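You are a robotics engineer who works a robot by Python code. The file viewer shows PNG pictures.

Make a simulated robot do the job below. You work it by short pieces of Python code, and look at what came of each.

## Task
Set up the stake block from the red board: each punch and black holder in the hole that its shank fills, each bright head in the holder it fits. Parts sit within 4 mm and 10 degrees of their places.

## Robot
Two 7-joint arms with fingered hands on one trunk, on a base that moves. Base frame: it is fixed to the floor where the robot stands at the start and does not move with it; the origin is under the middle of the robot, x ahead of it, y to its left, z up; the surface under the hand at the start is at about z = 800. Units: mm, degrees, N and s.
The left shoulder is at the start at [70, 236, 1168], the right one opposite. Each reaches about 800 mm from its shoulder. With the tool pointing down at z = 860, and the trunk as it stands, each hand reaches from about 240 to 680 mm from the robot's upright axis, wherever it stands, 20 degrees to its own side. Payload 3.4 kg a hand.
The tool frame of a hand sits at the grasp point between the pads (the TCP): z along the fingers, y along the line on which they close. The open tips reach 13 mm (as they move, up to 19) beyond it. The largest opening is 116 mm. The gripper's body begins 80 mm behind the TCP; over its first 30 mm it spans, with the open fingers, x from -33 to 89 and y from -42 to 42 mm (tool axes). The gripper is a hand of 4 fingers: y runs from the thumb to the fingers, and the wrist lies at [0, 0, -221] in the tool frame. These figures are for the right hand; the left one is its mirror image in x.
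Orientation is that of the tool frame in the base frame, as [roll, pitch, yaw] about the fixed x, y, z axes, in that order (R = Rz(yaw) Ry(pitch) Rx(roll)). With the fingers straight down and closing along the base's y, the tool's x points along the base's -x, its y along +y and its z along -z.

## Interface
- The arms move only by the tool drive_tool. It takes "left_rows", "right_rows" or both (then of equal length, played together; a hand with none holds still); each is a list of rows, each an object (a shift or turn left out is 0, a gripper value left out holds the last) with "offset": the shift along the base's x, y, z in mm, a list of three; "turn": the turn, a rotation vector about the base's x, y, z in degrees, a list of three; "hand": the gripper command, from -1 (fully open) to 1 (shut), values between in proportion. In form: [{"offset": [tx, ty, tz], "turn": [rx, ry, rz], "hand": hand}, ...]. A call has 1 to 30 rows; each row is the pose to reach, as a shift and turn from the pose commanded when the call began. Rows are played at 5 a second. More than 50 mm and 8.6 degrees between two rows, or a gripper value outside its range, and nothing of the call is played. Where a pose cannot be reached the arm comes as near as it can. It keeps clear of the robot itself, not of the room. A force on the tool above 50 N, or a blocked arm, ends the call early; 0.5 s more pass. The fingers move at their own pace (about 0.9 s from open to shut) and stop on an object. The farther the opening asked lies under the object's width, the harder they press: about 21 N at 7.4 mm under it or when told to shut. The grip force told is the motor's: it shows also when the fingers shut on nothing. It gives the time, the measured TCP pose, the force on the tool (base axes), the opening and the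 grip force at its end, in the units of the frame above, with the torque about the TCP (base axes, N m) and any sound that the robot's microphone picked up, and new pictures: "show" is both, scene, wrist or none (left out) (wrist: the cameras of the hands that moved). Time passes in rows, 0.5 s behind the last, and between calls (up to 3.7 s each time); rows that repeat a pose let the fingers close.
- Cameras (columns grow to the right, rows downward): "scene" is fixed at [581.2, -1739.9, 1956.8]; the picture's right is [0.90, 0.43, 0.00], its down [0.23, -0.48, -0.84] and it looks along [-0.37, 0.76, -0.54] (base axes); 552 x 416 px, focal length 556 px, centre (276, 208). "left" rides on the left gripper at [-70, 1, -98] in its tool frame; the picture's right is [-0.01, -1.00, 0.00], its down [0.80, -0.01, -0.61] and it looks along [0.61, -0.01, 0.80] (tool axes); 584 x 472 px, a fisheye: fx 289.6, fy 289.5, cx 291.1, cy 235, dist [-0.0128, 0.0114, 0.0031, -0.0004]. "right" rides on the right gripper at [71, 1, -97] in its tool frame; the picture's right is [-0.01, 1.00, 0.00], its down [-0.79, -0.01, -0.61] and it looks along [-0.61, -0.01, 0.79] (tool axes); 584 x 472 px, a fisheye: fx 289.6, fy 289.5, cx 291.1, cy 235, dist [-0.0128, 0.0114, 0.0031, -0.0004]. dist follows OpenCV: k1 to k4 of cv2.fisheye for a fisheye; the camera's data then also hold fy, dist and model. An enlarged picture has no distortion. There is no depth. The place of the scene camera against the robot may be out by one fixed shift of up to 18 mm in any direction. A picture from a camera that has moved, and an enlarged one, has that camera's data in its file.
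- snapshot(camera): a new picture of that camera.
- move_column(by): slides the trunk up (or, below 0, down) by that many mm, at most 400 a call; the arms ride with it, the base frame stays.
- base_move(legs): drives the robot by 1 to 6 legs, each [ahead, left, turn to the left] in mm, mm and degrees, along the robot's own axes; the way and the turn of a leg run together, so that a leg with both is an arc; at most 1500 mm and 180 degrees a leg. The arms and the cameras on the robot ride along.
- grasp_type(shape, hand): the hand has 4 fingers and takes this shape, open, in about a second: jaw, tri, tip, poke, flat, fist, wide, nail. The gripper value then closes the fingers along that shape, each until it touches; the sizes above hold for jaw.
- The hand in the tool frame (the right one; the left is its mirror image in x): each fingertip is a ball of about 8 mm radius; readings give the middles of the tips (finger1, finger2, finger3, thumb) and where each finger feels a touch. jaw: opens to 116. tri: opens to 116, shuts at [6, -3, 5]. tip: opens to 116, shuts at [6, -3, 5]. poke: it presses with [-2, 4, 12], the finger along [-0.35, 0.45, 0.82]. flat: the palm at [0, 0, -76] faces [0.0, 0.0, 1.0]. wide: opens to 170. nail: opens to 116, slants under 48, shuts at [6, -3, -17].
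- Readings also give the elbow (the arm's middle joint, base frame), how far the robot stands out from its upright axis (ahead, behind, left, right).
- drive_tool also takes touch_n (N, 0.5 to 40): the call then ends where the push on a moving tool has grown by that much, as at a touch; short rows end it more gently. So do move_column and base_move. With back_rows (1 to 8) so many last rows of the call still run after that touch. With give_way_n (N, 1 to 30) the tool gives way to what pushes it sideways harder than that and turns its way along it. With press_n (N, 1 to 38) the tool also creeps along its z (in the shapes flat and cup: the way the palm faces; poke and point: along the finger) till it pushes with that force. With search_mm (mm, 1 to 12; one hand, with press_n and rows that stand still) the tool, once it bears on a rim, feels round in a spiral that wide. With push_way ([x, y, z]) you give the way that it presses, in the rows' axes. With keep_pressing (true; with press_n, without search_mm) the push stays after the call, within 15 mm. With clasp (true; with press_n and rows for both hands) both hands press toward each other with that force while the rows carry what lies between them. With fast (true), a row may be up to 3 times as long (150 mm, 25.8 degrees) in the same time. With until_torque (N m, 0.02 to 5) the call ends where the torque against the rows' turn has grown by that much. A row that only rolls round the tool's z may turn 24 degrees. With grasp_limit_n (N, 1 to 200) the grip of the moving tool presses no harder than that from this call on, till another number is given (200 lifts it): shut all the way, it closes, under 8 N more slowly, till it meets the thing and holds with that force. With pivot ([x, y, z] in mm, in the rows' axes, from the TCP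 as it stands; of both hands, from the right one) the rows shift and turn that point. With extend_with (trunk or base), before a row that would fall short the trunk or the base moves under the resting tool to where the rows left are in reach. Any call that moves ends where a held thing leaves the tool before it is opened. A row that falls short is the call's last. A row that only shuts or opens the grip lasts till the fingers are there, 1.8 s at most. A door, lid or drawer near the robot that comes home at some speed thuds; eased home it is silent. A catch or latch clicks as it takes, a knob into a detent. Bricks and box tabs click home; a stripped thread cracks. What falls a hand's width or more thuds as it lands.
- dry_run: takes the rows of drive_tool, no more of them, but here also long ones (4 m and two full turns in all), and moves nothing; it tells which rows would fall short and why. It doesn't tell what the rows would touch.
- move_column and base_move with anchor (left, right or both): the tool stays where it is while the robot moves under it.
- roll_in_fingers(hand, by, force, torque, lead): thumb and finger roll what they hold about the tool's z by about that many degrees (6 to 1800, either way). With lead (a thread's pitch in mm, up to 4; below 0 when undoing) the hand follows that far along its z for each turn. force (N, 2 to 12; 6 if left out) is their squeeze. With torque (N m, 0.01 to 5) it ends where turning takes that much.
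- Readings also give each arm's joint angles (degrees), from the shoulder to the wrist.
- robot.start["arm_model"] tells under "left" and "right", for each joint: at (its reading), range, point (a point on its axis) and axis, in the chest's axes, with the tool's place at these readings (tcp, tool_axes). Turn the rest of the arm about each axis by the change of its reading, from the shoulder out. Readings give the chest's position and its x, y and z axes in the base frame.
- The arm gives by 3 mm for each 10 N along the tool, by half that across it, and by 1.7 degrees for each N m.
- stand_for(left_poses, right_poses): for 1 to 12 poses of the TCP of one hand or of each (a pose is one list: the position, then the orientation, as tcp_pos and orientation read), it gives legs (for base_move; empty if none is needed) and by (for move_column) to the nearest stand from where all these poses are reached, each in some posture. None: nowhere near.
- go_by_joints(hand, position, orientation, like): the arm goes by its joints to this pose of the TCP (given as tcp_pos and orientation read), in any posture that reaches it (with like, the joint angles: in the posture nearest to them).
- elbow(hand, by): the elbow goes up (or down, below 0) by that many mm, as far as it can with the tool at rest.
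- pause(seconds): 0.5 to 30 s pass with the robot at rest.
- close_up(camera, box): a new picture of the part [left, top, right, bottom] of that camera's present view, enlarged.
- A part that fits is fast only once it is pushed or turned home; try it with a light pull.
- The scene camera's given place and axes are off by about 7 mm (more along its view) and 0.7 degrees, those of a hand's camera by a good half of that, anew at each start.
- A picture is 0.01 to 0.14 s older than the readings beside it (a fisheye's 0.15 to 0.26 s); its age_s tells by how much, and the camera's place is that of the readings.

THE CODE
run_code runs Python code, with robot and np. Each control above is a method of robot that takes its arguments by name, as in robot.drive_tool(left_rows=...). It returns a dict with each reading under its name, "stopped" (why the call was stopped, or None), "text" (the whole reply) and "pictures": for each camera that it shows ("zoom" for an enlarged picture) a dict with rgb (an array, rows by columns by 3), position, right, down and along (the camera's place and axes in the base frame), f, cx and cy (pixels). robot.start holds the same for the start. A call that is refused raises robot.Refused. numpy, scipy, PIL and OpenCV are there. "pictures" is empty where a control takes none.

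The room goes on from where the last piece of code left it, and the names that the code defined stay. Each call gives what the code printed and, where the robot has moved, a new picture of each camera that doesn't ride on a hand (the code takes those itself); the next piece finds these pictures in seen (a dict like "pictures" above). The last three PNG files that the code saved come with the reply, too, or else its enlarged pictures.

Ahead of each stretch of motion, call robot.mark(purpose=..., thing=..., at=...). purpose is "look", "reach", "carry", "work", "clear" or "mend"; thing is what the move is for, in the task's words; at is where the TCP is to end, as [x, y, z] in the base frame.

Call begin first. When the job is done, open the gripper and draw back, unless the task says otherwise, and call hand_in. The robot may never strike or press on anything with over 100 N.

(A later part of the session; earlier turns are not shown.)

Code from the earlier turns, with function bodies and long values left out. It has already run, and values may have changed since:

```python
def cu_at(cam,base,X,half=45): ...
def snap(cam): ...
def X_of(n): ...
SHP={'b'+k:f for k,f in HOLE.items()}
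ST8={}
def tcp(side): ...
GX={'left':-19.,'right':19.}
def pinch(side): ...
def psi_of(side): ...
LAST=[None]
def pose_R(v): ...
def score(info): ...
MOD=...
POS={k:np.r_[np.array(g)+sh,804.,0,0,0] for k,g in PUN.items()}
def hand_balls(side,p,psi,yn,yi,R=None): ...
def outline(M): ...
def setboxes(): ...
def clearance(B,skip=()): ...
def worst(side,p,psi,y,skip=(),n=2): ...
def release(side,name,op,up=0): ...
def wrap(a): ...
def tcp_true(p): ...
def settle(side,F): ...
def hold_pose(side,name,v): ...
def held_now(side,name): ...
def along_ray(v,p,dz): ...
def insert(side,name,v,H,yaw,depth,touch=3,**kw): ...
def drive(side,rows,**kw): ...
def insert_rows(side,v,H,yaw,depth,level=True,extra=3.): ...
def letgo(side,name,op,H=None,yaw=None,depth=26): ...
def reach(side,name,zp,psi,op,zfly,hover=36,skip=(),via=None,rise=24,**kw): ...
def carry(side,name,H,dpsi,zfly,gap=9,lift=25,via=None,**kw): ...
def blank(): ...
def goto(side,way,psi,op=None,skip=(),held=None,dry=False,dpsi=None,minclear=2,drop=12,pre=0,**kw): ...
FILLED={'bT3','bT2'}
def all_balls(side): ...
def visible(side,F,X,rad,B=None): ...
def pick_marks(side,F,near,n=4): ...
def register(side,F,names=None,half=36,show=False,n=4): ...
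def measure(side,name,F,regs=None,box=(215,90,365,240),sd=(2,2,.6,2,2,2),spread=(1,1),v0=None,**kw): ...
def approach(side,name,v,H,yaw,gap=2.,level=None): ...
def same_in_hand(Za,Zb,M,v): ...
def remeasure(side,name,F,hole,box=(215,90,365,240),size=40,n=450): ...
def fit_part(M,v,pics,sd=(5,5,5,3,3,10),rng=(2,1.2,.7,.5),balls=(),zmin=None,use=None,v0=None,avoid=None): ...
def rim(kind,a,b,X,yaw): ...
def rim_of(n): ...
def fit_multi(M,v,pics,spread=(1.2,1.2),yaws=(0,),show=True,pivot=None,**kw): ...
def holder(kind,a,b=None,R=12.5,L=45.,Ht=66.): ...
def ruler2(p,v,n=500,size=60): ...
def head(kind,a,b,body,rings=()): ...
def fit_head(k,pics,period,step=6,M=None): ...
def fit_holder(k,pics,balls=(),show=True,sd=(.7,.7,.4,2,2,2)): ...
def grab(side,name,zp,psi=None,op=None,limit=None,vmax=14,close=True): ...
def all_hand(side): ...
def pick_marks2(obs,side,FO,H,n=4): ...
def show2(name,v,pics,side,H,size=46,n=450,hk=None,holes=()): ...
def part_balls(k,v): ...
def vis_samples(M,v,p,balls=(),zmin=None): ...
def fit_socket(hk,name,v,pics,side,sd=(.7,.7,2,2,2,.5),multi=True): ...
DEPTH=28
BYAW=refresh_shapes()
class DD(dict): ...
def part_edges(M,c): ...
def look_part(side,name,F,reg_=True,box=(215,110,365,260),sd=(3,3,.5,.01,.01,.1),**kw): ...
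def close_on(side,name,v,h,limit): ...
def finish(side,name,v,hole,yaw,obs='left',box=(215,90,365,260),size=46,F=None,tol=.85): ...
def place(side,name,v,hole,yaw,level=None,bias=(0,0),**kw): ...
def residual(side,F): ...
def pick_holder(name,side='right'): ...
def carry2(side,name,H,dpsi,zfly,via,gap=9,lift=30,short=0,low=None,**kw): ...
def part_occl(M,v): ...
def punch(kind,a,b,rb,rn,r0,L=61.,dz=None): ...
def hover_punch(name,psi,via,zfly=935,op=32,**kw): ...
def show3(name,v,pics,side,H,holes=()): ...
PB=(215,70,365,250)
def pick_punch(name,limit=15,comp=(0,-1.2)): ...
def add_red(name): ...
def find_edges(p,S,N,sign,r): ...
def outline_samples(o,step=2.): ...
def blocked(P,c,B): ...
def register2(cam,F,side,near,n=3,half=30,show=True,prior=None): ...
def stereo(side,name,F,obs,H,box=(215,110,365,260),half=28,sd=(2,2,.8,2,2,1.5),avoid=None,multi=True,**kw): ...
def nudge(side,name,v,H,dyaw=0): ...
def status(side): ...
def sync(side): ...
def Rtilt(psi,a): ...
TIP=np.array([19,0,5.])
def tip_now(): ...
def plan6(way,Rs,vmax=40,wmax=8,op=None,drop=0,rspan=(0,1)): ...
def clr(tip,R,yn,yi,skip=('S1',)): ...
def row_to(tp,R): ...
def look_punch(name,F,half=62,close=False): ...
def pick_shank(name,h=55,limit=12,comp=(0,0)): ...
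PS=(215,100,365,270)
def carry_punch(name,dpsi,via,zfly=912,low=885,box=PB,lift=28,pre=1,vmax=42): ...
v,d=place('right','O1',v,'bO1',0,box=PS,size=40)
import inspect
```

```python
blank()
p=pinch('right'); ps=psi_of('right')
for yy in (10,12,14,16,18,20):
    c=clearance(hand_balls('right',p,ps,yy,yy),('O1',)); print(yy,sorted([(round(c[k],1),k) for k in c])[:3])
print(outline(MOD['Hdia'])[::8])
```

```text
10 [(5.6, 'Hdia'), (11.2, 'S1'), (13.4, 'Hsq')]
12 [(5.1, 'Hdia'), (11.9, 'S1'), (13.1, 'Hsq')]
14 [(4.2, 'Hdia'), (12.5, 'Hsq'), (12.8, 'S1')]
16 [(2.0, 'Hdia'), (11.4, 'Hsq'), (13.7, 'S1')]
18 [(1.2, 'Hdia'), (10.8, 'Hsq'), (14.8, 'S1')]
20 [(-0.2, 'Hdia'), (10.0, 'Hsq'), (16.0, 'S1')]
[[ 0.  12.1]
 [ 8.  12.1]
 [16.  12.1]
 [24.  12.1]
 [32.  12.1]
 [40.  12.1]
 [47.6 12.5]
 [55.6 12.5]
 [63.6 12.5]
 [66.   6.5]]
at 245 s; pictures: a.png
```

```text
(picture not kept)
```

```python
blank()
F=letgo('right','O1',17,X_of('bO1'),0,DEPTH)
print(LAST[0]['text'][:900])
for k in ['R1','T1','S3','O3','S1']: print(k,{a:(np.round(b,1).tolist() if isinstance(b,(np.ndarray,float)) else b) for a,b in MOD[k].items()})
for k in ['R1','T1','S3','O3']:
    H=X_of('b'+k)
    for h in (55,60,MOD[k]['zc']):
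        print(k,h,[(ps,worst('right',[*H[:2],814+h+5],ps,17,(k,))) for ps in (-26,-6,14)])
```

```text
r t 245.9 pinch [390.2 222.4 872.6] psi -5.8 F [-0.2, -0.5, 0.1] grip 0.1 q [  96   18 -111  104  -90   71   22] y [16.3, -17.1]
time_s: 245.9
left_tcp_pos: [402.2, 559.7, 1000.4]
left_orientation: [-179.8, 0.0, -102.0]
left_contact_force: [-0.2, -0.5, -0.6]
left_mean force: [0.31, 0.02, 0.06]
left_ft_torque: [0.0, 0.01, -0.01]
left_opening: 116.0
left_gripper_force: 0.0
left_shape: tip
left_fingertips: [[-19.2, 65.8, 4.2], [19.0, 65.4, 4.3], [19.2, -66.5, 5.3], [-19.1, -66.1, 5.0]]
left_joint angles: [85.6, 45.6, -74.9, 77.7, -95.7, 100.9, -2.6]
left_elbow: [99.8, 579.6, 1167.2]
right_tcp_pos: [369.6, 223.0, 872.1]
right_orientation: [179.7, -1.0, -5.9]
right_contact_force: [-0.2, -0.5, 0.1]
right_mean force: [-0.04, -0.1, 0.36]
right_ft_torque: [0.01, 0.04, 0.02]
right_opening: 17.2
right_gripper_force: 0.1
right_shape: tip
right_fingertips: [[18.5, 16.3, 5.4], [-19.6, 13.5, 4.1], [-19.1, -15.1, 4.6], [17.2, -17.1, 4.1]]
right_joint angles: [96.2, 18.4, -110.8, 104.0, -89.7, 71.0, 22.2]
right_elbow: [415.8, -60.
R1 {'kind': 'rect', 'a': 13.4, 'b': 6.3, 'L': 61.5, 'prof': [(61.5, 3.1), (np.float64(72.66932436544883), np.float64(2.000000000000001)), (np.float64(73.35050473726233), np.float64(3.3313684704900637)), (np.float64(74.34455104745314), np.float64(4.44869592309965)), (np.float64(75.58759564345199), np.float64(5.280193869890297)), (np.float64(76.9997726884548), np.float64(5.772438419607364)), (np.float64(78.49034955566948), np.float64(5.893802772213312)), (np.float64(79.96355641575597), np.float64(5.63648924642602)), (np.float64(81.32473946542756), np.float64(5.017030282130718)), (np.float64(82.48644245117931), np.float64(4.07522622817127)), (np.float64(83.37402574916068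), np.float64(2.871588162844512)), (np.float64(83.93046197430856), np.float64(1.4834500463365805)), (np.float64(84.12), 0.01)], 'shoulder': True, 'rb': 5.9, 'zc': 78.2}
T1 {'kind': 'tri', 'a': 12.8, 'b': None, 'L': 61.5, 'prof': [(61.5, 3.6), (np.float64(72.67484868055392), np.float64(2.299999999999999)), (np.float64(73.43219703898157), np.float64(3.6878650885588904)), (np.float64(74.51124381578111), np.float64(4.843461944530804)), (np.float64(75.8440287462174), np.float64(5.694009044493864)), (np.float64(77.34661069015185), np.float64(6.185937435436941)), (np.float64(78.92435439275434), np.float64(6.2882646016822825)), (np.float64(80.47789077937637), np.float64(5.9945457982409325)), (np.float64(81.90937539472597), np.float64(5.323279952192554)), (np.float64(83.12865081883292), np.float64(4.316744567706526)), (np.float64(84.05892494000297), np.float64(3.0383330144362346)), (np.float64(84.64160745713859), np.float64(1.5685619015488803)), (np.float64(84.83999999999999), 0.01)], 'shoulder': True, 'rb': 6.3, 'zc': 78.5}
S3 {'kind': 'rect', 'a': 16.6, 'b': None, 'L': 61.5, 'prof': [(61.5, 8.2), (np.float64(73.06010050314704), np.float64(5.0)), (np.float64(74.44049342345816), np.float64(6.713426339004754)), (np.float64(76.18138272397802), np.float64(8.059018727871383)), (np.float64(78.18738370011204), np.float64(8.963051093104905)), (np.float64(80.34858596843269), np.float64(9.375990784883193)), (np.float64(82.54657554370192), np.float64(9.275212510200033)), (np.float64(84.6609228349765), np.float64(8.666237990601608)), (np.float64(86.57578107834772), np.float64(7.582433422686509)), (np.float64(88.18623367295534), np.float64(6.0831813177482195)), (np.float64(89.40404264470513), np.float64(4.25062688691512)), (np.float64(90.16248327480636), np.float64(2.1851772399249145)), (np.float64(90.42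), 0.01)], 'shoulder': True, 'rb': 9.4, 'zc': 81.0}
O3 {'kind': 'round', 'a': 16.6, 'b': None, 'L': 61.5, 'prof': [(61.5, 8.3), (np.float64(73.06010050314704), np.float64(5.0)), (np.float64(74.44049342345816), np.float64(6.713426339004754)), (np.float64(76.18138272397802), np.float64(8.059018727871383)), (np.float64(78.18738370011204), np.float64(8.963051093104905)), (np.float64(80.34858596843269), np.float64(9.375990784883193)), (np.float64(82.54657554370192), np.float64(9.275212510200033)), (np.float64(84.6609228349765), np.float64(8.666237990601608)), (np.float64(86.57578107834772), np.float64(7.582433422686509)), (np.float64(88.18623367295534), np.float64(6.0831813177482195)), (np.float64(89.40404264470513), np.float64(4.25062688691512)), (np.float64(90.16248327480636), np.float64(2.1851772399249145)), (np.float64(90.42), 0.01)], 'shoulder': True, 'rb': 9.4, 'zc': 81.0, 'rings': [(61.5, 8.3)]}
S1 {'kind': 'rect', 'a': 10.5, 'b': None, 'L': 61.5, 'prof': [(61.5, 5.2), (np.float64(73.1734368540005), np.float64(3.3000000000000007)), (np.float64(74.09146124620449), np.float64(4.460997977580752)), (np.float64(75.25502223488427), np.float64(5.375771673229373)), (np.float64(76.59989720206025), np.float64(5.993830255640074)), (np.float64(78.0518559250904), np.float64(6.281060050829848)), (np.float64(79.53075770546513), np.float64(6.221607442539383)), (np.float64(80.95497472565327), np.float64(5.818753910800476)), (np.float64(82.24589748731529), np.float64(5.094734911014528)), (np.float64(83.33227365372795), np.float64(4.089512590491049)), (np.float64(84.15414081450075), np.float64(2.8585700822188773)), (np.float64(84.66613610407713), np.float64(1.469849119577462)), (np.float64(84.83999999999999), 0.01)], 'shoulder': True, 'rb': 6.3, 'zc': 78.5}
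R1 55 [(-26, [(-7.3, 'flat'), (2.3, 'S1')]), (-6, [(-13.8, 'flat'), (-6.7, 'S1')]), (14, [(-7.1, 'flat'), (2.2, 'S1')])]
R1 60 [(-26, [(-6.3, 'flat'), (4.2, 'S1')]), (-6, [(-11.6, 'flat'), (-3.0, 'S1')]), (14, [(-6.2, 'flat'), (4.2, 'S1')])]
R1 78.22 [(-26, [(3.2, 'flat'), (14.5, 'S1')]), (-6, [(0.2, 'flat'), (11.1, 'S1')]), (14, [(3.3, 'flat'), (14.5, 'S1')])]
T1 55 [(-26, [(-0.4, 'Hrect'), (2.0, 'egg')]), (-6, [(-0.1, 'flat'), (4.2, 'Hrect')]), (14, [(-1.0, 'flat'), (-0.8, 'Hrect')])]
T1 60 [(-26, [(-0.2, 'Hrect'), (1.3, 'egg')]), (-6, [(0.3, 'flat'), (4.2, 'Hrect')]), (14, [(-0.5, 'Hrect'), (-0.5, 'flat')])]
T1 78.53999999999999 [(-26, [(2.1, 'egg'), (7.1, 'Hrect')]), (-6, [(7.2, 'egg'), (8.9, 'flat')]), (14, [(1.9, 'egg'), (7.0, 'Hrect')])]
S3 55 [(-26, [(-1.2, 'flat'), (2.4, 'O1')]), (-6, [(-6.6, 'O1'), (-0.0, 'flat')]), (14, [(2.4, 'O1'), (8.2, 'S1')])]
S3 60 [(-26, [(-0.7, 'flat'), (4.3, 'O1')]), (-6, [(-2.9, 'O1'), (0.4, 'flat')]), (14, [(4.3, 'O1'), (10.4, 'S1')])]
S3 81.02 [(-26, [(13.9, 'flat'), (16.4, 'O1')]), (-6, [(10.4, 'flat'), (13.4, 'O1')]), (14, [(14.9, 'flat'), (16.4, 'O1')])]
O3 55 [(-26, [(-0.8, 'Htri'), (0.2, 'flat')]), (-6, [(4.1, 'Htri'), (4.2, 'egg')]), (14, [(-0.9, 'Htri'), (0.1, 'flat')])]
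O3 60 [(-26, [(-2.0, 'flat'), (-0.5, 'Htri')]), (-6, [(4.1, 'Htri'), (4.9, 'egg')]), (14, [(-2.1, 'flat'), (-0.6, 'Htri')])]
O3 81.02 [(-26, [(-2.1, 'flat'), (9.5, 'Htri')]), (-6, [(3.1, 'flat'), (12.1, 'egg')]), (14, [(-2.2, 'flat'), (9.5, 'Htri')])]
at 246 s; pictures: scene, a.png
```

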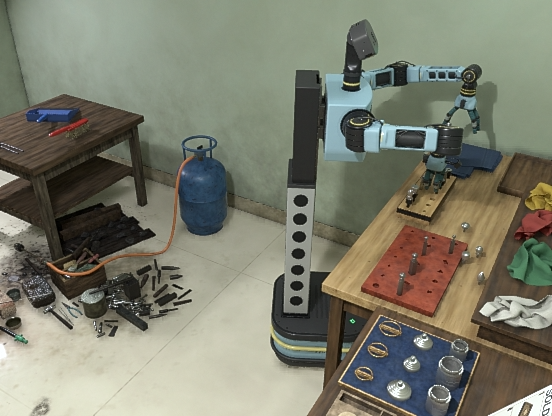

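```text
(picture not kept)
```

```python
blank()
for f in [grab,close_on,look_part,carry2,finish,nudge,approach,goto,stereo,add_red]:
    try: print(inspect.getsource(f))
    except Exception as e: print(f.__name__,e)
print(TIP,GX,PB,PS)
for k,y in [('R1',16),('T1',16.5),('S3',21),('O3',21)]:
    H=X_of('b'+k); h=MOD[k]['zc']
    print(k,[(ps,worst('right',[*H[:2],814+h+4.5],ps,y,(k,))) for ps in (-46,-36,-26,-6,14,24,34,44)])
print(outline(MOD['flat'])[::4],outline(MOD['egg'])[::4])
```

```text
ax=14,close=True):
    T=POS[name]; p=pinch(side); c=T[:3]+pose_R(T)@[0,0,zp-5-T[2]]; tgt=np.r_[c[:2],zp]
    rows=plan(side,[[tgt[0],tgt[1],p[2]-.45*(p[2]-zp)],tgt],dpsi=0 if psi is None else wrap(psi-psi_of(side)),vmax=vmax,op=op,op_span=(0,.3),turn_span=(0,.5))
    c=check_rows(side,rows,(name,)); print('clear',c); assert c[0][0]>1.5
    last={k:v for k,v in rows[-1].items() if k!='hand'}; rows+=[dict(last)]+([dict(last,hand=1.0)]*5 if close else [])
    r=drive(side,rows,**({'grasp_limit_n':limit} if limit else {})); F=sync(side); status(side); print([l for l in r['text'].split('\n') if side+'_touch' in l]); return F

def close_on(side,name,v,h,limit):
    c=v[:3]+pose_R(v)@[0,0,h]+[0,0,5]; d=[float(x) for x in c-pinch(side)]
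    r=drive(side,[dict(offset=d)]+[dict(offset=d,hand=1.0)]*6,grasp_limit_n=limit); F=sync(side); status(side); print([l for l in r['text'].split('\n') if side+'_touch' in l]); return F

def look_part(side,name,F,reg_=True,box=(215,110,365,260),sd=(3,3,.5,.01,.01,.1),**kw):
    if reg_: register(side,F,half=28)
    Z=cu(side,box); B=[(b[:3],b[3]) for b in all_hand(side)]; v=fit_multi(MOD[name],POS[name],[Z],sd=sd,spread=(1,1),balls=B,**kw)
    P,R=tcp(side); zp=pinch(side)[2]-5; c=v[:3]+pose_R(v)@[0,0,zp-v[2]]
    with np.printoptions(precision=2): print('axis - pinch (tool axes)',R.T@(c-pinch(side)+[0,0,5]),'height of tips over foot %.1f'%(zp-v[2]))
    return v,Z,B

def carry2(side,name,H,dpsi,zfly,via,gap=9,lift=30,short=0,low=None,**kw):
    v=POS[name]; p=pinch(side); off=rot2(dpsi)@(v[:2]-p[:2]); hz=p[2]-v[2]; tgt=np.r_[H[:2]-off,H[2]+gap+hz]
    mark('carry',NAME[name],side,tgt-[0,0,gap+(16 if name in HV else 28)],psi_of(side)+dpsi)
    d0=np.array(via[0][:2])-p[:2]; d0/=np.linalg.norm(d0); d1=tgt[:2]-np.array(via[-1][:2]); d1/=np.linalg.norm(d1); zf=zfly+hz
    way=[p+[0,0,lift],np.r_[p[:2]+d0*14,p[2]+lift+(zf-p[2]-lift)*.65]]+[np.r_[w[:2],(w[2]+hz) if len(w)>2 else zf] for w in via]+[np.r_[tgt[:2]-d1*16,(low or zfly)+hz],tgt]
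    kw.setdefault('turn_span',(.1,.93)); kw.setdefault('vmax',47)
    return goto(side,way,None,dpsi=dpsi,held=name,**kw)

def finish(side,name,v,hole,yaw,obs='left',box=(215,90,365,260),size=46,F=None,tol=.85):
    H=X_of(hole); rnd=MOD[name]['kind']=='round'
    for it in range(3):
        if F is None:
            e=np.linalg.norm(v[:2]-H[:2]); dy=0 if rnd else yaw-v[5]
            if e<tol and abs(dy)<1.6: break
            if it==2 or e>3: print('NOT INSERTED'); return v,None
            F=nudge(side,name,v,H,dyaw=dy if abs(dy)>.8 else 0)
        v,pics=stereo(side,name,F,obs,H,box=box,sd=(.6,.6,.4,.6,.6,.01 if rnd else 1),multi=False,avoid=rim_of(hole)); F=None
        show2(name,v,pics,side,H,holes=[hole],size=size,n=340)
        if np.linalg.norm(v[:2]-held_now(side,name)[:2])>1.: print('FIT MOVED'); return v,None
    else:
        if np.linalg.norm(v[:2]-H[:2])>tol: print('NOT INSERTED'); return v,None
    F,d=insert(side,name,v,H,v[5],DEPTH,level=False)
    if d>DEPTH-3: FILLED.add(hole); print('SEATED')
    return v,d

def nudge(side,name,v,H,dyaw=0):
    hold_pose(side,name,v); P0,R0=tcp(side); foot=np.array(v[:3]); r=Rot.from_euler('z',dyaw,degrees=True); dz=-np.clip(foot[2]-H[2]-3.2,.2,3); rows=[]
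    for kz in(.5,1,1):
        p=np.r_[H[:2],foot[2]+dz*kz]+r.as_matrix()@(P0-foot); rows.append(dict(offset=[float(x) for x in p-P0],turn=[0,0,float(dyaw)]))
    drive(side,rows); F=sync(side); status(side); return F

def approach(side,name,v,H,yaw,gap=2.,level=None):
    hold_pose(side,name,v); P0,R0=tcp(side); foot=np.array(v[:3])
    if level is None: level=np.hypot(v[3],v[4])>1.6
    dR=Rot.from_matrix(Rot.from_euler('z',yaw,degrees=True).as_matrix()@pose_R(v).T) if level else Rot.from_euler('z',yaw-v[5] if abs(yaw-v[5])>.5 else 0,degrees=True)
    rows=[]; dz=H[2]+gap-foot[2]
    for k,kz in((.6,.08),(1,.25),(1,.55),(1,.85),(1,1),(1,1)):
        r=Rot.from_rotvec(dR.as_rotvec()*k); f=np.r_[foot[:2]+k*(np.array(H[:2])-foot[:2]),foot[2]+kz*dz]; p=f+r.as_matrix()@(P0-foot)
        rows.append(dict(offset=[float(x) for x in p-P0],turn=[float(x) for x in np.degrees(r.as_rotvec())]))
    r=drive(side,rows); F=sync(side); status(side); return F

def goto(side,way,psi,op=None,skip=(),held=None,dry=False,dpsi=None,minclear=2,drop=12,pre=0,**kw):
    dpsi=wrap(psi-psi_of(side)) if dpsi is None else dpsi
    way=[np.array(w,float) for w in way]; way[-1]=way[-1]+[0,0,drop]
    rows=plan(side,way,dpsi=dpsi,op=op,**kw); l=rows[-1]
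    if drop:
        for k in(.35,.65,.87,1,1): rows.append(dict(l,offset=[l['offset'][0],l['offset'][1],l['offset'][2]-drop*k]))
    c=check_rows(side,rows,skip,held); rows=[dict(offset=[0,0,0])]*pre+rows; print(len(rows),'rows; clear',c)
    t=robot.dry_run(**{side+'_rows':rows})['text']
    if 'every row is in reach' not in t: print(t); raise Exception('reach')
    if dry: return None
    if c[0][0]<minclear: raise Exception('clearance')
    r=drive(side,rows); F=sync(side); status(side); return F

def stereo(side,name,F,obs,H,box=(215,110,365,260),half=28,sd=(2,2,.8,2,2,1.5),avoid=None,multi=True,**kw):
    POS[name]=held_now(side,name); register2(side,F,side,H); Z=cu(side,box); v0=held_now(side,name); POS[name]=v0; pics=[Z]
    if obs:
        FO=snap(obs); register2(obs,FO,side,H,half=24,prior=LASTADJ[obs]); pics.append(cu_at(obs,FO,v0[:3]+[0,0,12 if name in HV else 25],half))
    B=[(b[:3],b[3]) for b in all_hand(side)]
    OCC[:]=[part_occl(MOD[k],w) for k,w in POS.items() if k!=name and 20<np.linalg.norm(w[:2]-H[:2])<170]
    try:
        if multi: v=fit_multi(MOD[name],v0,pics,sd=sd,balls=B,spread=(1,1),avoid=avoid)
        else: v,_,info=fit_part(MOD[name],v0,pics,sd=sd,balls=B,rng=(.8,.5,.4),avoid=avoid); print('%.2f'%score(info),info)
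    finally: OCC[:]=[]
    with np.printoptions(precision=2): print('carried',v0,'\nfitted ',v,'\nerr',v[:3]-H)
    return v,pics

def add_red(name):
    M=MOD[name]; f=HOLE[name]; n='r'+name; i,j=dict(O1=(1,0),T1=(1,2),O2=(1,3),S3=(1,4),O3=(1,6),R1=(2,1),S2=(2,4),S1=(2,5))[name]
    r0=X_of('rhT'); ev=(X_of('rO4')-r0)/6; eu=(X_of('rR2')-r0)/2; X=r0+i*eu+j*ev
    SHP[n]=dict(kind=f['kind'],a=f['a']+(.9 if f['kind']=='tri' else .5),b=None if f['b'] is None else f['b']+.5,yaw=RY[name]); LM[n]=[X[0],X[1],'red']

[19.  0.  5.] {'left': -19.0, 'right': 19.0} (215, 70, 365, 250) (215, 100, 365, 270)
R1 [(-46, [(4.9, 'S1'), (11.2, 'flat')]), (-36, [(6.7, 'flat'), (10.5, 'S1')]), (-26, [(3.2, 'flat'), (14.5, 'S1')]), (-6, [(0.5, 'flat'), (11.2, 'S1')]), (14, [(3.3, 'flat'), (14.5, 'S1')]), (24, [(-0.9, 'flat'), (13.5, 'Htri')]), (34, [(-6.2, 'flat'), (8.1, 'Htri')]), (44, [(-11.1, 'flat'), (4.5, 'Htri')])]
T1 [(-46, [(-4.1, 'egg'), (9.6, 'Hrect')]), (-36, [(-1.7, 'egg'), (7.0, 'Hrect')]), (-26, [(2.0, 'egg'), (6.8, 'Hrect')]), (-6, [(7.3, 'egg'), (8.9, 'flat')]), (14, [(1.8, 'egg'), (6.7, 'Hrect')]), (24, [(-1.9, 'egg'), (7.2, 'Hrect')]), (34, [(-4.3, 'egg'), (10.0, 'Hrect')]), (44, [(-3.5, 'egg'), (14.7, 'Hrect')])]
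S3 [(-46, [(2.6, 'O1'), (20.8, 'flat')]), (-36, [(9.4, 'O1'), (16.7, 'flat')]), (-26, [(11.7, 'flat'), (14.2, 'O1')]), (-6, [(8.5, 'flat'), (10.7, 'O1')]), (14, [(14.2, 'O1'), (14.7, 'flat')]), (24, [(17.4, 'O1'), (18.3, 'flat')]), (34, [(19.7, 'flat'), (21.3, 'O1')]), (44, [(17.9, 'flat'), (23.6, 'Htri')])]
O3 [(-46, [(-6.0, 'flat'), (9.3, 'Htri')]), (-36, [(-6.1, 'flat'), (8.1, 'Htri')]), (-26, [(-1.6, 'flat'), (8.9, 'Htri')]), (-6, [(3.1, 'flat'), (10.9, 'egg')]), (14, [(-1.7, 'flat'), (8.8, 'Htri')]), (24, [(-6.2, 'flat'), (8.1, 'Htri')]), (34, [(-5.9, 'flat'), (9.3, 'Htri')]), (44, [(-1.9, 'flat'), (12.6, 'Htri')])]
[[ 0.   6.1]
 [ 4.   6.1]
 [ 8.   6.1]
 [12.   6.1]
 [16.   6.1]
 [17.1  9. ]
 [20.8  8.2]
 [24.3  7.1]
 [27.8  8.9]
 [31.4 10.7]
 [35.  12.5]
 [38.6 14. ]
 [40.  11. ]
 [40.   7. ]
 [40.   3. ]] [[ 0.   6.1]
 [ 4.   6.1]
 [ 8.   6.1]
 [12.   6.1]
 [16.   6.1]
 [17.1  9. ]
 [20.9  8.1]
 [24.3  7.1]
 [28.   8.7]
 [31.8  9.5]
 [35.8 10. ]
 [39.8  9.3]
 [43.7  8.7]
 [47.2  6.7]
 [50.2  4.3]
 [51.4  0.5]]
at 246 s; pictures: a.png
```

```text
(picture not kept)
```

```python
blank()
zp=POS['R1'][2]+MOD['R1']['zc']+4.5
for ps in (-80,-72,-64): print(ps,worst('right',[*POS['R1'][:2],zp],ps,22,('R1',)))
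reach('right','R1',zp,-72,28,935,hover=24,via=[[440,60]],vmax=48,dry=True,skip=('O1',),rise=28)
reach('right','R1',zp,-72,28,935,hover=24,via=[[440,60]],vmax=48,dry=True,rise=28)
```

```text
-80 [(42.9, 'cyl'), (45.9, 'T1')]
-72 [(42.7, 'T1'), (43.8, 'cyl')]
-64 [(40.9, 'T1'), (44.9, 'cyl')]
17 rows; clear [(4.6, 'Hdia', 0), (15.2, 'S1', 1), (18.3, 'R1', 15), (41.5, 'flat', 3)]
17 rows; clear [(-1.1, 'O1', 1), (18.3, 'R1', 15), (41.5, 'flat', 3), (64.7, 'egg', 5)]
at 246 s; pictures: scene, a.png
```

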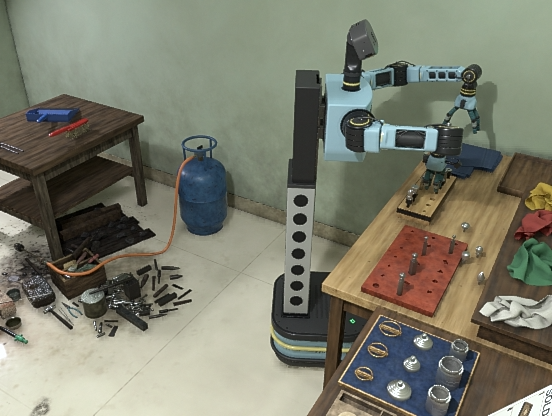

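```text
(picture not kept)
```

```python
blank()
for osp in [(0,.1),(0.01,.06),(0,.2)]:
    reach('right','R1',zp,-72,28,935,hover=24,via=[[440,60]],vmax=48,dry=True,rise=32,op_span=osp)
```

```text
17 rows; clear [(3.5, 'Hdia', 0), (3.9, 'O1', 0), (18.3, 'R1', 15), (39.7, 'flat', 3)]
17 rows; clear [(3.1, 'Hdia', 0), (4.6, 'O1', 0), (18.3, 'R1', 15), (39.7, 'flat', 3)]
17 rows; clear [(2.6, 'O1', 1), (18.3, 'R1', 15), (39.7, 'flat', 3), (63.7, 'egg', 5)]
at 246 s; pictures: scene, a.png
```

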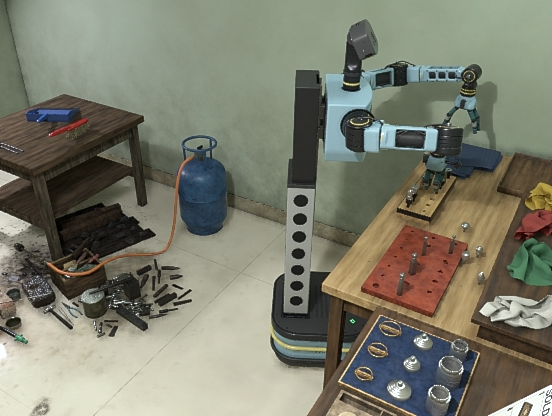

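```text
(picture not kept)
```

```python
blank()
F,v=hover_punch('R1',-72,[[440,60]],zfly=935,op=28,rise=32,op_span=(0,.17))
print(v)
```

```text
pick [(42.7, 'T1'), (43.8, 'cyl')]
17 rows; clear [(3.1, 'O1', 0), (18.3, 'R1', 15), (39.7, 'flat', 3), (63.7, 'egg', 5)]
r t 250.1 pinch [ 502.7 -112.5  914.3] psi -72.1 F [-0.3, 0.3, -0.4] grip 0.1 q [ 106   83 -114  117  -92   81   38] y [22.5, -21.9]
['rR3', 'rO1', 'rO2', 'rhS'] registered on 4 adj [-0.04 -0.92 -1.91  0.    0.01  0.02] max res 0.08
0.85 [ 504.15 -114.92  808.8    -0.17    0.82   42.26]
0.75 [ 504.41 -115.3   808.78   -0.37    1.09   47.08]
{'0sh': '11/16', '0side': '66/81', '0sil': '35/35'}
before [ 503.9 -113.1  808.1   -0.    -0.2   43.1]
[ 504.2 -114.9  808.8   -0.2    0.8   42.3]
at 250 s; pictures: scene, a.png
```

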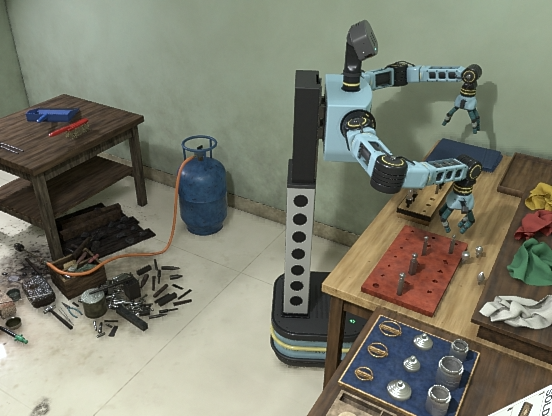

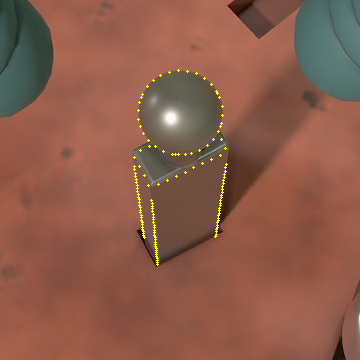

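```python
blank()
r0=X_of('rhT'); ev=(X_of('rO4')-r0)/6; eu=(X_of('rR2')-r0)/2; print('grid hole',r0+2*eu+ev)
sv=POS['R1'].copy(); POS['R1'][:2]+=(0,-.6)
F=grab('right','R1',sv[2]+MOD['R1']['zc']+4.5,close=False,limit=None); POS['R1']=sv
v=look_punch('R1',F,close=True); print(v, ST8['right_fingertips'])
```

```text
grid hole [ 503.8 -113.4  818.1]
clear [(42.4, 'T1', 3)]
r t 251.6 pinch [ 504.1 -114.7  893.3] psi -72.0 F [-0.4, -0.3, -0.5] grip 0.0 q [ 103   82 -116  116  -94   77   38] y [22.5, -21.9]
[]
right on ['rR3', 'rR2', 'rO2', 'rhO', 'edge'] adj [ 0.87  0.67  1.23  0.06 -0.01  0.06] inliers 0.97 sd [0.19 0.16 0.11]
0.88 [ 504.19 -114.8   809.12   -0.11    0.7    42.34]
0.73 [ 504.47 -115.2   809.1    -0.32    0.99   47.07]
{'0sh': '12/18', '0side': '72/81', '0sil': '36/38'}
ball - tips (tool axes) [ 0.4  -1.09  0.39]
[ 504.2 -114.8  809.1   -0.1    0.7   42.3] [[19.5, 22.5, 5.1], [-18.9, 22.0, 5.3], [-18.5, -21.6, 5.0], [18.0, -21.9, 3.8]]
at 252 s; pictures: scene, a.png
```

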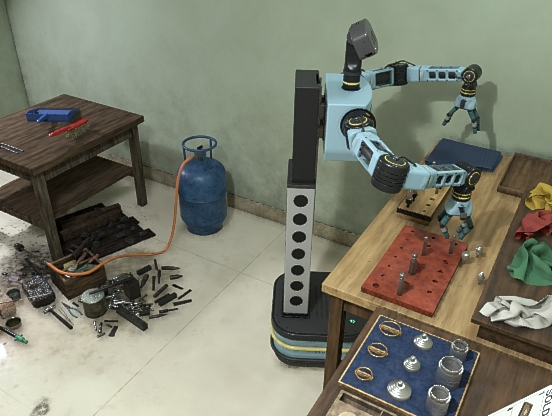

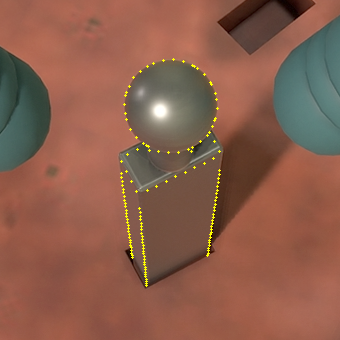

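```python
blank()
F=close_on('right','R1',v,MOD['R1']['zc'],12)
v=look_punch('R1',F,close=True); hold_pose('right','R1',v); print(v, ST8['right_fingertips'], ST8['right_opening'])
```

```text
r t 253.6 pinch [ 504.3 -114.   892. ] psi -72.1 F [-0.5, 0.0, -0.2] grip 11.6 q [ 103   82 -116  116  -94   77   38] y [8.3, -12.6]
['right_touch: [[18.5, 4.5, 4.1], -, -, [17.9, -7.9, 2.9]]']
right on ['rR3', 'rO1', 'rO2', 'rhX', 'edge'] adj [ 0.03 -0.47  0.15  0.05 -0.02  0.01] inliers 0.97 sd [0.21 0.25 0.13]
0.77 [ 504.51 -114.63  809.51    1.1     1.26   46.44]
0.71 [ 504.39 -114.44  809.54    1.22    1.13   45.72]
{'0sh': '5/14', '0side': '71/83', '0sil': '12/18'}
ball - tips (tool axes) [-0.84 -1.96 -1.15]
[ 504.5 -114.6  809.5    1.1    1.3   46.4] [[18.7, 8.3, 3.3], [-18.7, 4.2, 4.0], [-19.4, -4.1, 3.8], [18.3, -12.6, 4.0]] 6.8
at 254 s; pictures: scene, a.png
```

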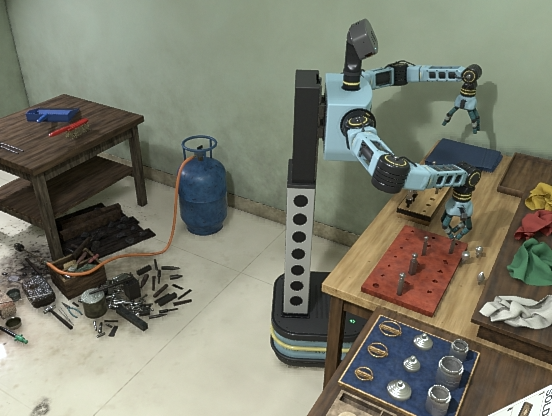

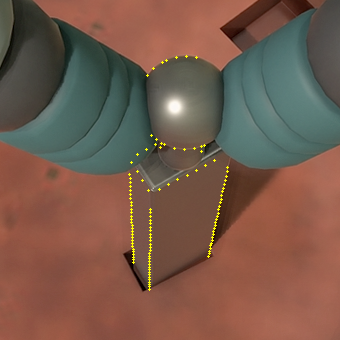

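```python
blank()
v[5]=43.0; POS['R1']=v; hold_pose('right','R1',v); print(X_of('bR1'),X_of('bS3'))
carry2('right','R1',X_of('bR1'),41,862,[[480,20],[410,165]],lift=26,low=864,pre=1,gap=10,vmax=42,dry=True)
F,v=carry_punch('R1',41,[[480,20],[410,165]],zfly=862,low=864,lift=26,pre=0)
```

```text
[322.3 180.6 842. ] [383.8 174.  842. ]
18 rows; clear [(10.0, 'held-block', 15), (24.8, 'flat', 15), (35.4, 'held-red', 2), (44.7, 'O1', 8)]
17 rows; clear [(10.0, 'held-block', 15), (24.8, 'flat', 15), (35.4, 'held-red', 2), (44.7, 'O1', 8)]
r t 257.9 pinch [323.3 182.8 932.4] psi -31.4 F [0.1, -0.6, 0.1] grip 11.7 q [ 105   23 -106  122  -84   74   59] y [8.4, -12.6]
right on ['bS3', 'edge', 'edge', 'edge', 'edge'] adj [ 1.88  1.88 -1.37  0.09  0.01 -0.01] inliers 0.98 sd [0.23 0.27 0.16]
left on ['bT1', 'rhT', 'rO1', 'edge', 'edge', 'edge', 'edge'] adj [ 1.38  1.7   0.07  0.09 -0.01  0.03] inliers 0.85 sd [0.27 0.16 0.31]
0.55 [322.53 183.33 853.21  -0.16   0.23  90.19]
0.51 [322.75 183.23 854.14  -0.56   0.39  89.72]
{'0foot': '19/19', '0sh': '9/14', '0side': '31/90', '0sil': '16/20', '1foot': '1/13', '1sh': '4/17', '1side': '62/74', '1sil': '5/18'}
carried [322.16 180.89 852.49   0.01   1.98  83.73] 
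fitted  [322.53 183.33 853.21  -0.16   0.23  90.19] 
err [ 0.18  2.71 11.24]
axis - tips [-0.8 -2.1  0. ] h 76.3
at 258 s; pictures: scene, a.png
```

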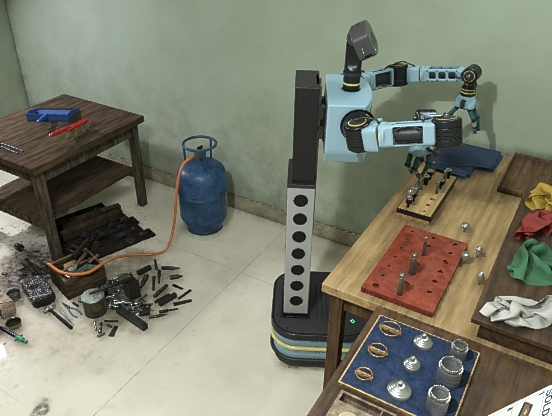

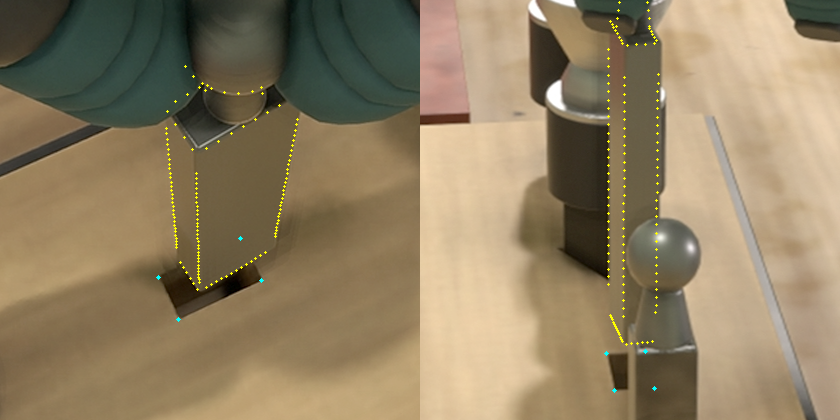

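```python
blank()
F=snap('right'); hold_pose('right','R1',v)
v2,pics=stereo('right','R1',F,'left',X_of('bR1'),box=PB,sd=(1,1,1,1.5,1.5,4),avoid=rim_of('bR1'),half=34)
Z=cu_at('right',F,v2[:3]+[0,0,12],22)
B=[(b[:3],b[3]) for b in all_hand('right')]
from PIL import Image
im1=Image.fromarray(Z['rgb']).resize((600,600)); im2=Image.fromarray(pics[1]['rgb']).resize((600,600))
W=Image.new('RGB',(1200,600)); W.paste(im1,(0,0)); W.paste(im2,(600,0)); W.save('b.png')
show3('R1',v2,pics,'right',X_of('bR1'),['bR1'])
```

```text
right on ['bS3', 'edge', 'edge', 'edge', 'edge'] adj [ 1.86  1.89 -1.36  0.09  0.    0.  ] inliers 0.99 sd [0.23 0.27 0.16]
left on ['bT1', 'rhT', 'rO1', 'edge', 'edge', 'edge', 'edge'] adj [ 1.57  1.63  0.09  0.08 -0.04  0.  ] inliers 0.86 sd [0.27 0.16 0.31]
0.56 [322.55 183.34 853.27  -0.14   0.22  90.17]
{'0foot': '19/19', '0sh': '8/14', '0side': '30/89', '0sil': '16/20', '1foot': '2/13', '1sh': '4/17', '1side': '62/74', '1sil': '5/17'}
carried [322.54 183.34 853.21  -0.17   0.23  90.18] 
fitted  [322.55 183.34 853.27  -0.14   0.22  90.17] 
err [ 0.21  2.72 11.3 ]
at 258 s; pictures: b.png, a.png
```

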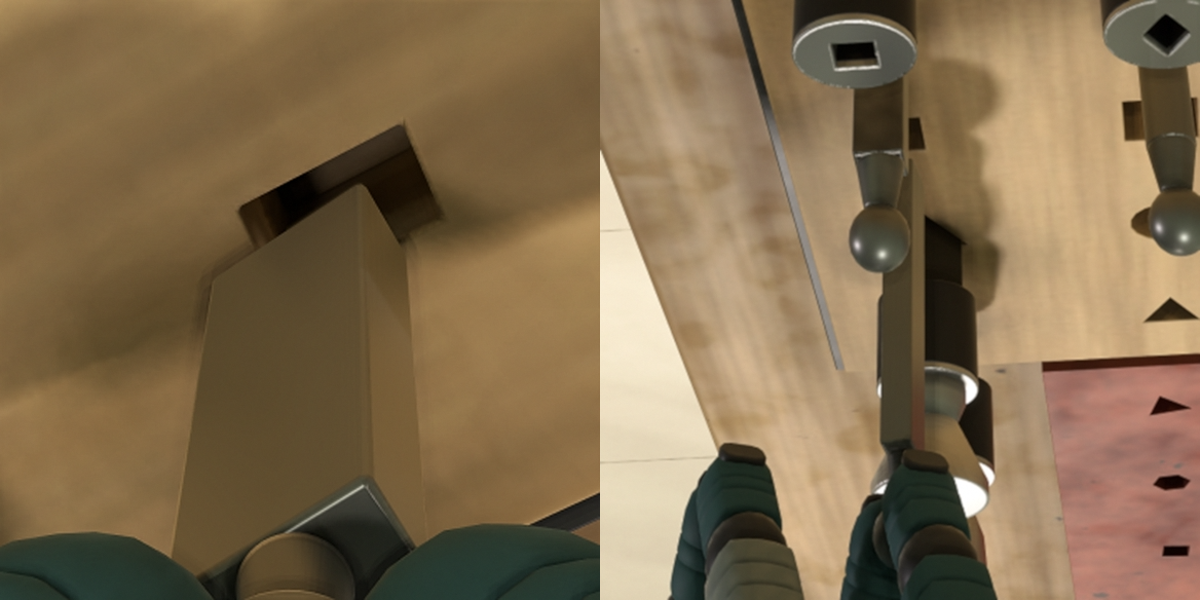

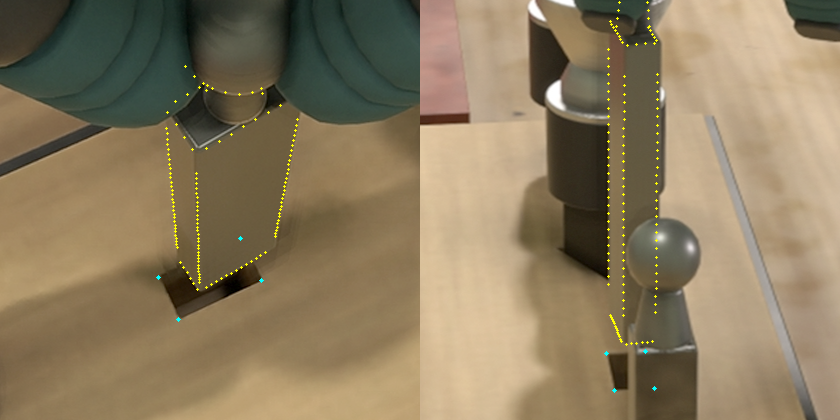

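```python
blank()
v,d=place('right','R1',v2,'bR1',BYAW,box=PB,size=40); print(v,d)
```

```text
r t 259.6 pinch [322.7 179.7 925.1] psi -37.5 F [0.2, -0.6, -0.8] grip 12.3 q [ 104   23 -107  122  -85   73   65] y [8.4, -12.6]
right on ['bS3', 'edge', 'edge', 'edge'] adj [ 1.62  0.26 -0.98  0.05 -0.01  0.04] inliers 0.94 sd [0.25 0.29 0.23]
left on ['bT1', 'rhT', 'rO1', 'edge', 'edge', 'edge', 'edge'] adj [ 1.7   1.63  0.15  0.08 -0.06 -0.01] inliers 0.88 sd [0.27 0.16 0.31]
0.57 {'0foot': '19/19', '0sh': '11/14', '0side': '26/89', '0sil': '16/20', '1foot': '9/14', '1sh': '5/19', '1side': '62/73', '1sil': '6/20'}
carried [322.78 179.74 844.79  -0.02   0.32  83.98] 
fitted  [322.57 179.65 844.58   0.04   0.46  84.42] 
err [ 0.22 -0.97  2.61]
r t 260.3 pinch [322.9 180.2 925.1] psi -37.5 F [0.5, -0.3, 0.0] grip 12.6 q [ 104   23 -107  122  -85   73   65] y [8.4, -12.6]
right on ['bS3', 'edge', 'edge', 'edge'] adj [ 2.07 -0.01 -0.73  0.04  0.    0.03] inliers 0.98 sd [0.25 0.29 0.23]
left on ['bT1', 'rhT', 'rO1', 'edge', 'edge', 'edge', 'edge'] adj [ 1.75  1.6   0.17  0.07 -0.07 -0.02] inliers 0.86 sd [0.27 0.16 0.31]
0.57 {'0foot': '19/19', '0sh': '11/14', '0side': '25/89', '0sil': '17/20', '1foot': '10/14', '1sh': '4/19', '1side': '59/73', '1sil': '7/20'}
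carried [322.49 179.78 844.13   0.05   0.45  84.43] 
fitted  [322.61 179.67 844.26   0.05   0.51  84.38] 
err [ 0.26 -0.95  2.3 ]
NOT INSERTED
[322.6 179.7 844.3   0.1   0.5  84.4] None
at 260 s; pictures: scene, a.png
```

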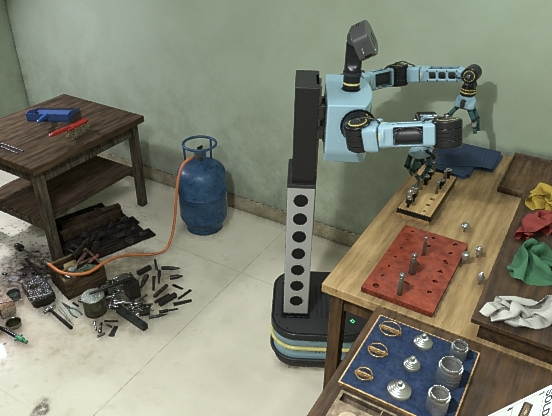

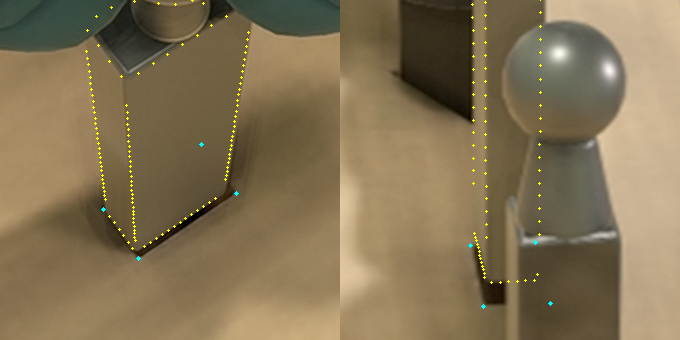

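```python
blank()
F,d=insert('right','R1',v,X_of('bR1'),v[5],DEPTH,level=False)
```

```text
clear [(3.1, 'flat', 13)]
STOP: stopped in row 14 (right hand): the force on the tool changed by as much as was asked; the
r t 263.7 pinch [321.9 181.  894.7] psi -37.5 F [-0.5, 0.5, 0.2] grip 11.7 q [ 101   22 -111  121  -90   70   66] y [8.4, -12.6]
rows 14 foot [322.7 183.2 813.4  -0.1  -0.1  84.4] depth 28.5
at 264 s; pictures: scene, a.png
```

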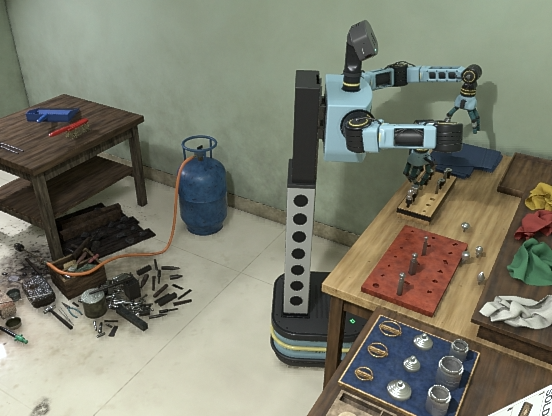

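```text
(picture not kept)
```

```python
blank(); FILLED.add('bR1')
p=pinch('right'); ps=psi_of('right')
for yy in (14,16,17,18,20):
    c=clearance(hand_balls('right',p,ps,yy,yy),('R1',)); print(yy,sorted([(round(c[k],1),k) for k in c])[:3])
F=letgo('right','R1',19,X_of('bR1'),BYAW,DEPTH)
print(SHP['bT1'],SHP['bS3'],X_of('bT1'),X_of('bO3'))
for k,dp,pl in [('T1',-24,-6),('S3',37.7,-6),('O3',0,-6)]:
    zp=POS[k][2]+MOD[k]['zc']+4.5
    print(k,[(q,worst('right',[*POS[k][:2],zp],q,24,(k,))) for q in (-60,-44,-20,0,18)])
```

```text
14 [(8.2, 'flat'), (10.6, 'S1'), (21.7, 'Htri')]
16 [(6.9, 'flat'), (8.6, 'S1'), (19.2, 'Htri')]
17 [(6.7, 'flat'), (8.1, 'S1'), (18.5, 'Htri')]
18 [(6.4, 'flat'), (7.6, 'S1'), (17.9, 'Htri')]
20 [(6.0, 'flat'), (6.7, 'S1'), (16.7, 'Htri')]
r t 264.9 pinch [321.7 180.1 893.3] psi -37.5 F [-0.2, -1.3, 0.7] grip 0.0 q [ 101   22 -111  121  -90   70   66] y [17.2, -18.5]
{'x': np.float64(367.4944301673946), 'y': np.float64(75.8508730450845), 'z': 840, 'yaw': np.float64(83.93410565477203), 'a': np.float64(15.502541635577185), 'b': None, 'kind': 'tri', 'q': 1.0} {'x': np.float64(377.0385849115398), 'y': np.float64(176.93875808612194), 'z': 840, 'yaw': np.float64(83.93410565477203), 'a': np.float64(18.20009196591779), 'b': None, 'kind': 'rect', 'q': 1.0} [373.2  74.9 842. ] [378.5 124.5 842. ]
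T1 [(-60, [(60.4, 'red'), (80.3, 'S3')]), (-44, [(60.4, 'red'), (68.1, 'S3')]), (-20, [(55.3, 'S3'), (60.4, 'red')]), (0, [(53.4, 'S3'), (60.4, 'red')]), (18, [(44.7, 'S3'), (60.4, 'red')])]
S3 [(-60, [(51.2, 'T1'), (63.0, 'red')]), (-44, [(47.5, 'T1'), (63.0, 'red')]), (-20, [(56.2, 'T1'), (56.4, 'O3')]), (0, [(54.6, 'O3'), (58.9, 'T1')]), (18, [(46.0, 'O3'), (63.0, 'red')])]
O3 [(-60, [(47.1, 'S3'), (62.9, 'red')]), (-44, [(43.0, 'S3'), (62.9, 'red')]), (-20, [(51.9, 'S3'), (62.9, 'red')]), (0, [(54.6, 'S3'), (62.9, 'red')]), (18, [(60.7, 'S3'), (62.9, 'red')])]
at 265 s; pictures: scene, a.png
```

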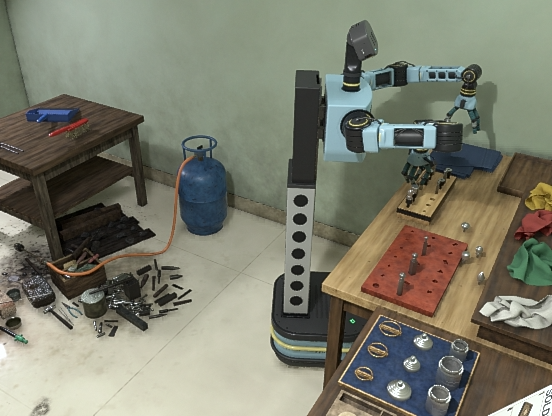

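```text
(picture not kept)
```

```python
blank()
zp=POS['T1'][2]+MOD['T1']['zc']+4.5
reach('right','T1',zp,16,28,945,hover=24,via=[[400,60]],vmax=48,dry=True,rise=26)
reach('right','T1',zp,16,28,945,hover=24,via=None,vmax=48,dry=True,rise=30)
```

```text
16 rows; clear [(2.9, 'R1', 0), (15.6, 'flat', 1), (17.9, 'T1', 14), (27.9, 'egg', 3)]
16 rows; clear [(2.9, 'R1', 0), (16.1, 'flat', 1), (16.5, 'egg', 3), (17.9, 'T1', 14)]
right hand would fall short: row 7 (row 7: joint 4 at its end (1 is at the shoulder); short by 22.0 mm and 4.0 degrees; another posture of the arm reaches the last pose; with extend_with the robot looks for a place from which the rows are in reach)
right fingertips at the last pose, as now bent (base frame): [[426.0, -181.0, 911.0], [389.0, -191.0, 912.0], [380.0, -158.0, 913.0], [415.0, -147.0, 913.0]]
Traceback (most recent call last):
  File "code136", line 4, in <module>
    reach('right','T1',zp,16,28,945,hover=24,via=None,vmax=48,dry=True,rise=30)
    ~~~~~^^^^^^^^^^^^^^^^^^^^^^^^^^^^^^^^^^^^^^^^^^^^^^^^^^^^^^^^^^^^^^^^^^^^^^
  File "code51", line 23, in reach
    return goto(side,way,psi,op=op,skip=skip,**kw)
  File "code53", line 11, in goto
    if 'every row is in reach' not in t: print(t); raise Exception('reach')
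                                                   ^^^^^^^^^^^^^^^^^^^^^^^^
Exception: reach
at 265 s; pictures: scene, a.png
```

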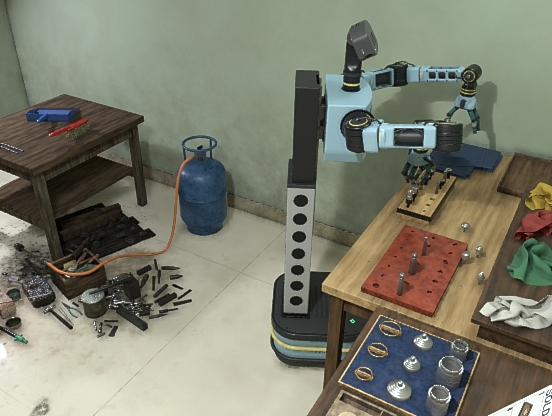

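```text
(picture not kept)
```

```python
blank()
F,v=hover_punch('T1',16,[[410,50]],zfly=942,op=28,rise=26); print(v)
```

```text
pick [(46.6, 'S3'), (60.4, 'red')]
16 rows; clear [(2.9, 'R1', 0), (14.4, 'flat', 1), (17.9, 'T1', 14), (27.0, 'egg', 3)]
r t 268.8 pinch [ 422.8 -163.7  914.7] psi 15.9 F [0.6, -0.7, 0.0] grip 0.0 q [ 110  113 -115  136 -100   91  -59] y [22.5, -22.2]
['rO2', 'rT3', 'rhS', 'rT2'] registered on 4 adj [ 0.04  1.81 -0.37  0.03 -0.01 -0.02] max res 0.07
0.99 [ 421.19 -162.76  808.77    0.99   -0.03  -13.53]
0.98 [ 421.61 -162.77  808.78    0.71   -0.08  -16.53]
{'0sh': '12/13', '0side': '54/54', '0sil': '33/33'}
before [ 422.3 -163.2  808.4    0.     0.2  -11.9]
[ 421.2 -162.8  808.8    1.    -0.   -13.5]
at 269 s; pictures: scene, a.png
```

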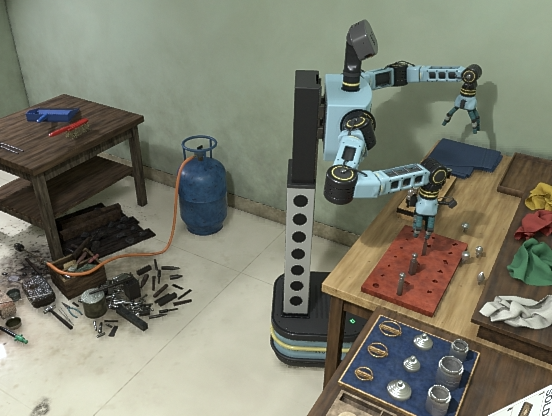

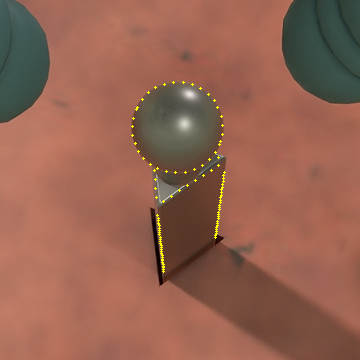

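```python
blank()
sv=POS['T1'].copy(); POS['T1'][:2]+=(0,-.3)
F=grab('right','T1',sv[2]+MOD['T1']['zc']+4.0,close=False,limit=None); POS['T1']=sv
v=look_punch('T1',F,close=True); print(v, ST8['right_fingertips'])
```

```text
clear [(46.5, 'S3', 3)]
r t 270.0 pinch [ 423.4 -162.1  890.5] psi 15.9 F [-0.7, -1.1, 0.7] grip 0.0 q [ 110  112 -120  135 -103   86  -59] y [22.5, -22.2]
[]
right on ['rT3', 'rhS', 'rR3', 'rT2', 'edge'] adj [ 2.1   2.36 -1.31 -0.01 -0.38 -0.23] inliers 1.00 sd [0.15 0.27 0.14]
0.96 [ 421.13 -162.73  809.32    1.19   -0.39  -13.23]
0.94 [ 421.52 -162.79  809.3     0.9    -0.37  -16.27]
{'0sh': '13/15', '0side': '52/54', '0sil': '37/37'}
ball - tips (tool axes) [ 0.17 -0.29  0.19]
[ 421.1 -162.7  809.3    1.2   -0.4  -13.2] [[19.2, 22.5, 5.2], [-19.2, 21.0, 4.1], [-19.4, -20.7, 3.3], [18.1, -22.2, 4.7]]
at 270 s; pictures: scene, a.png
```

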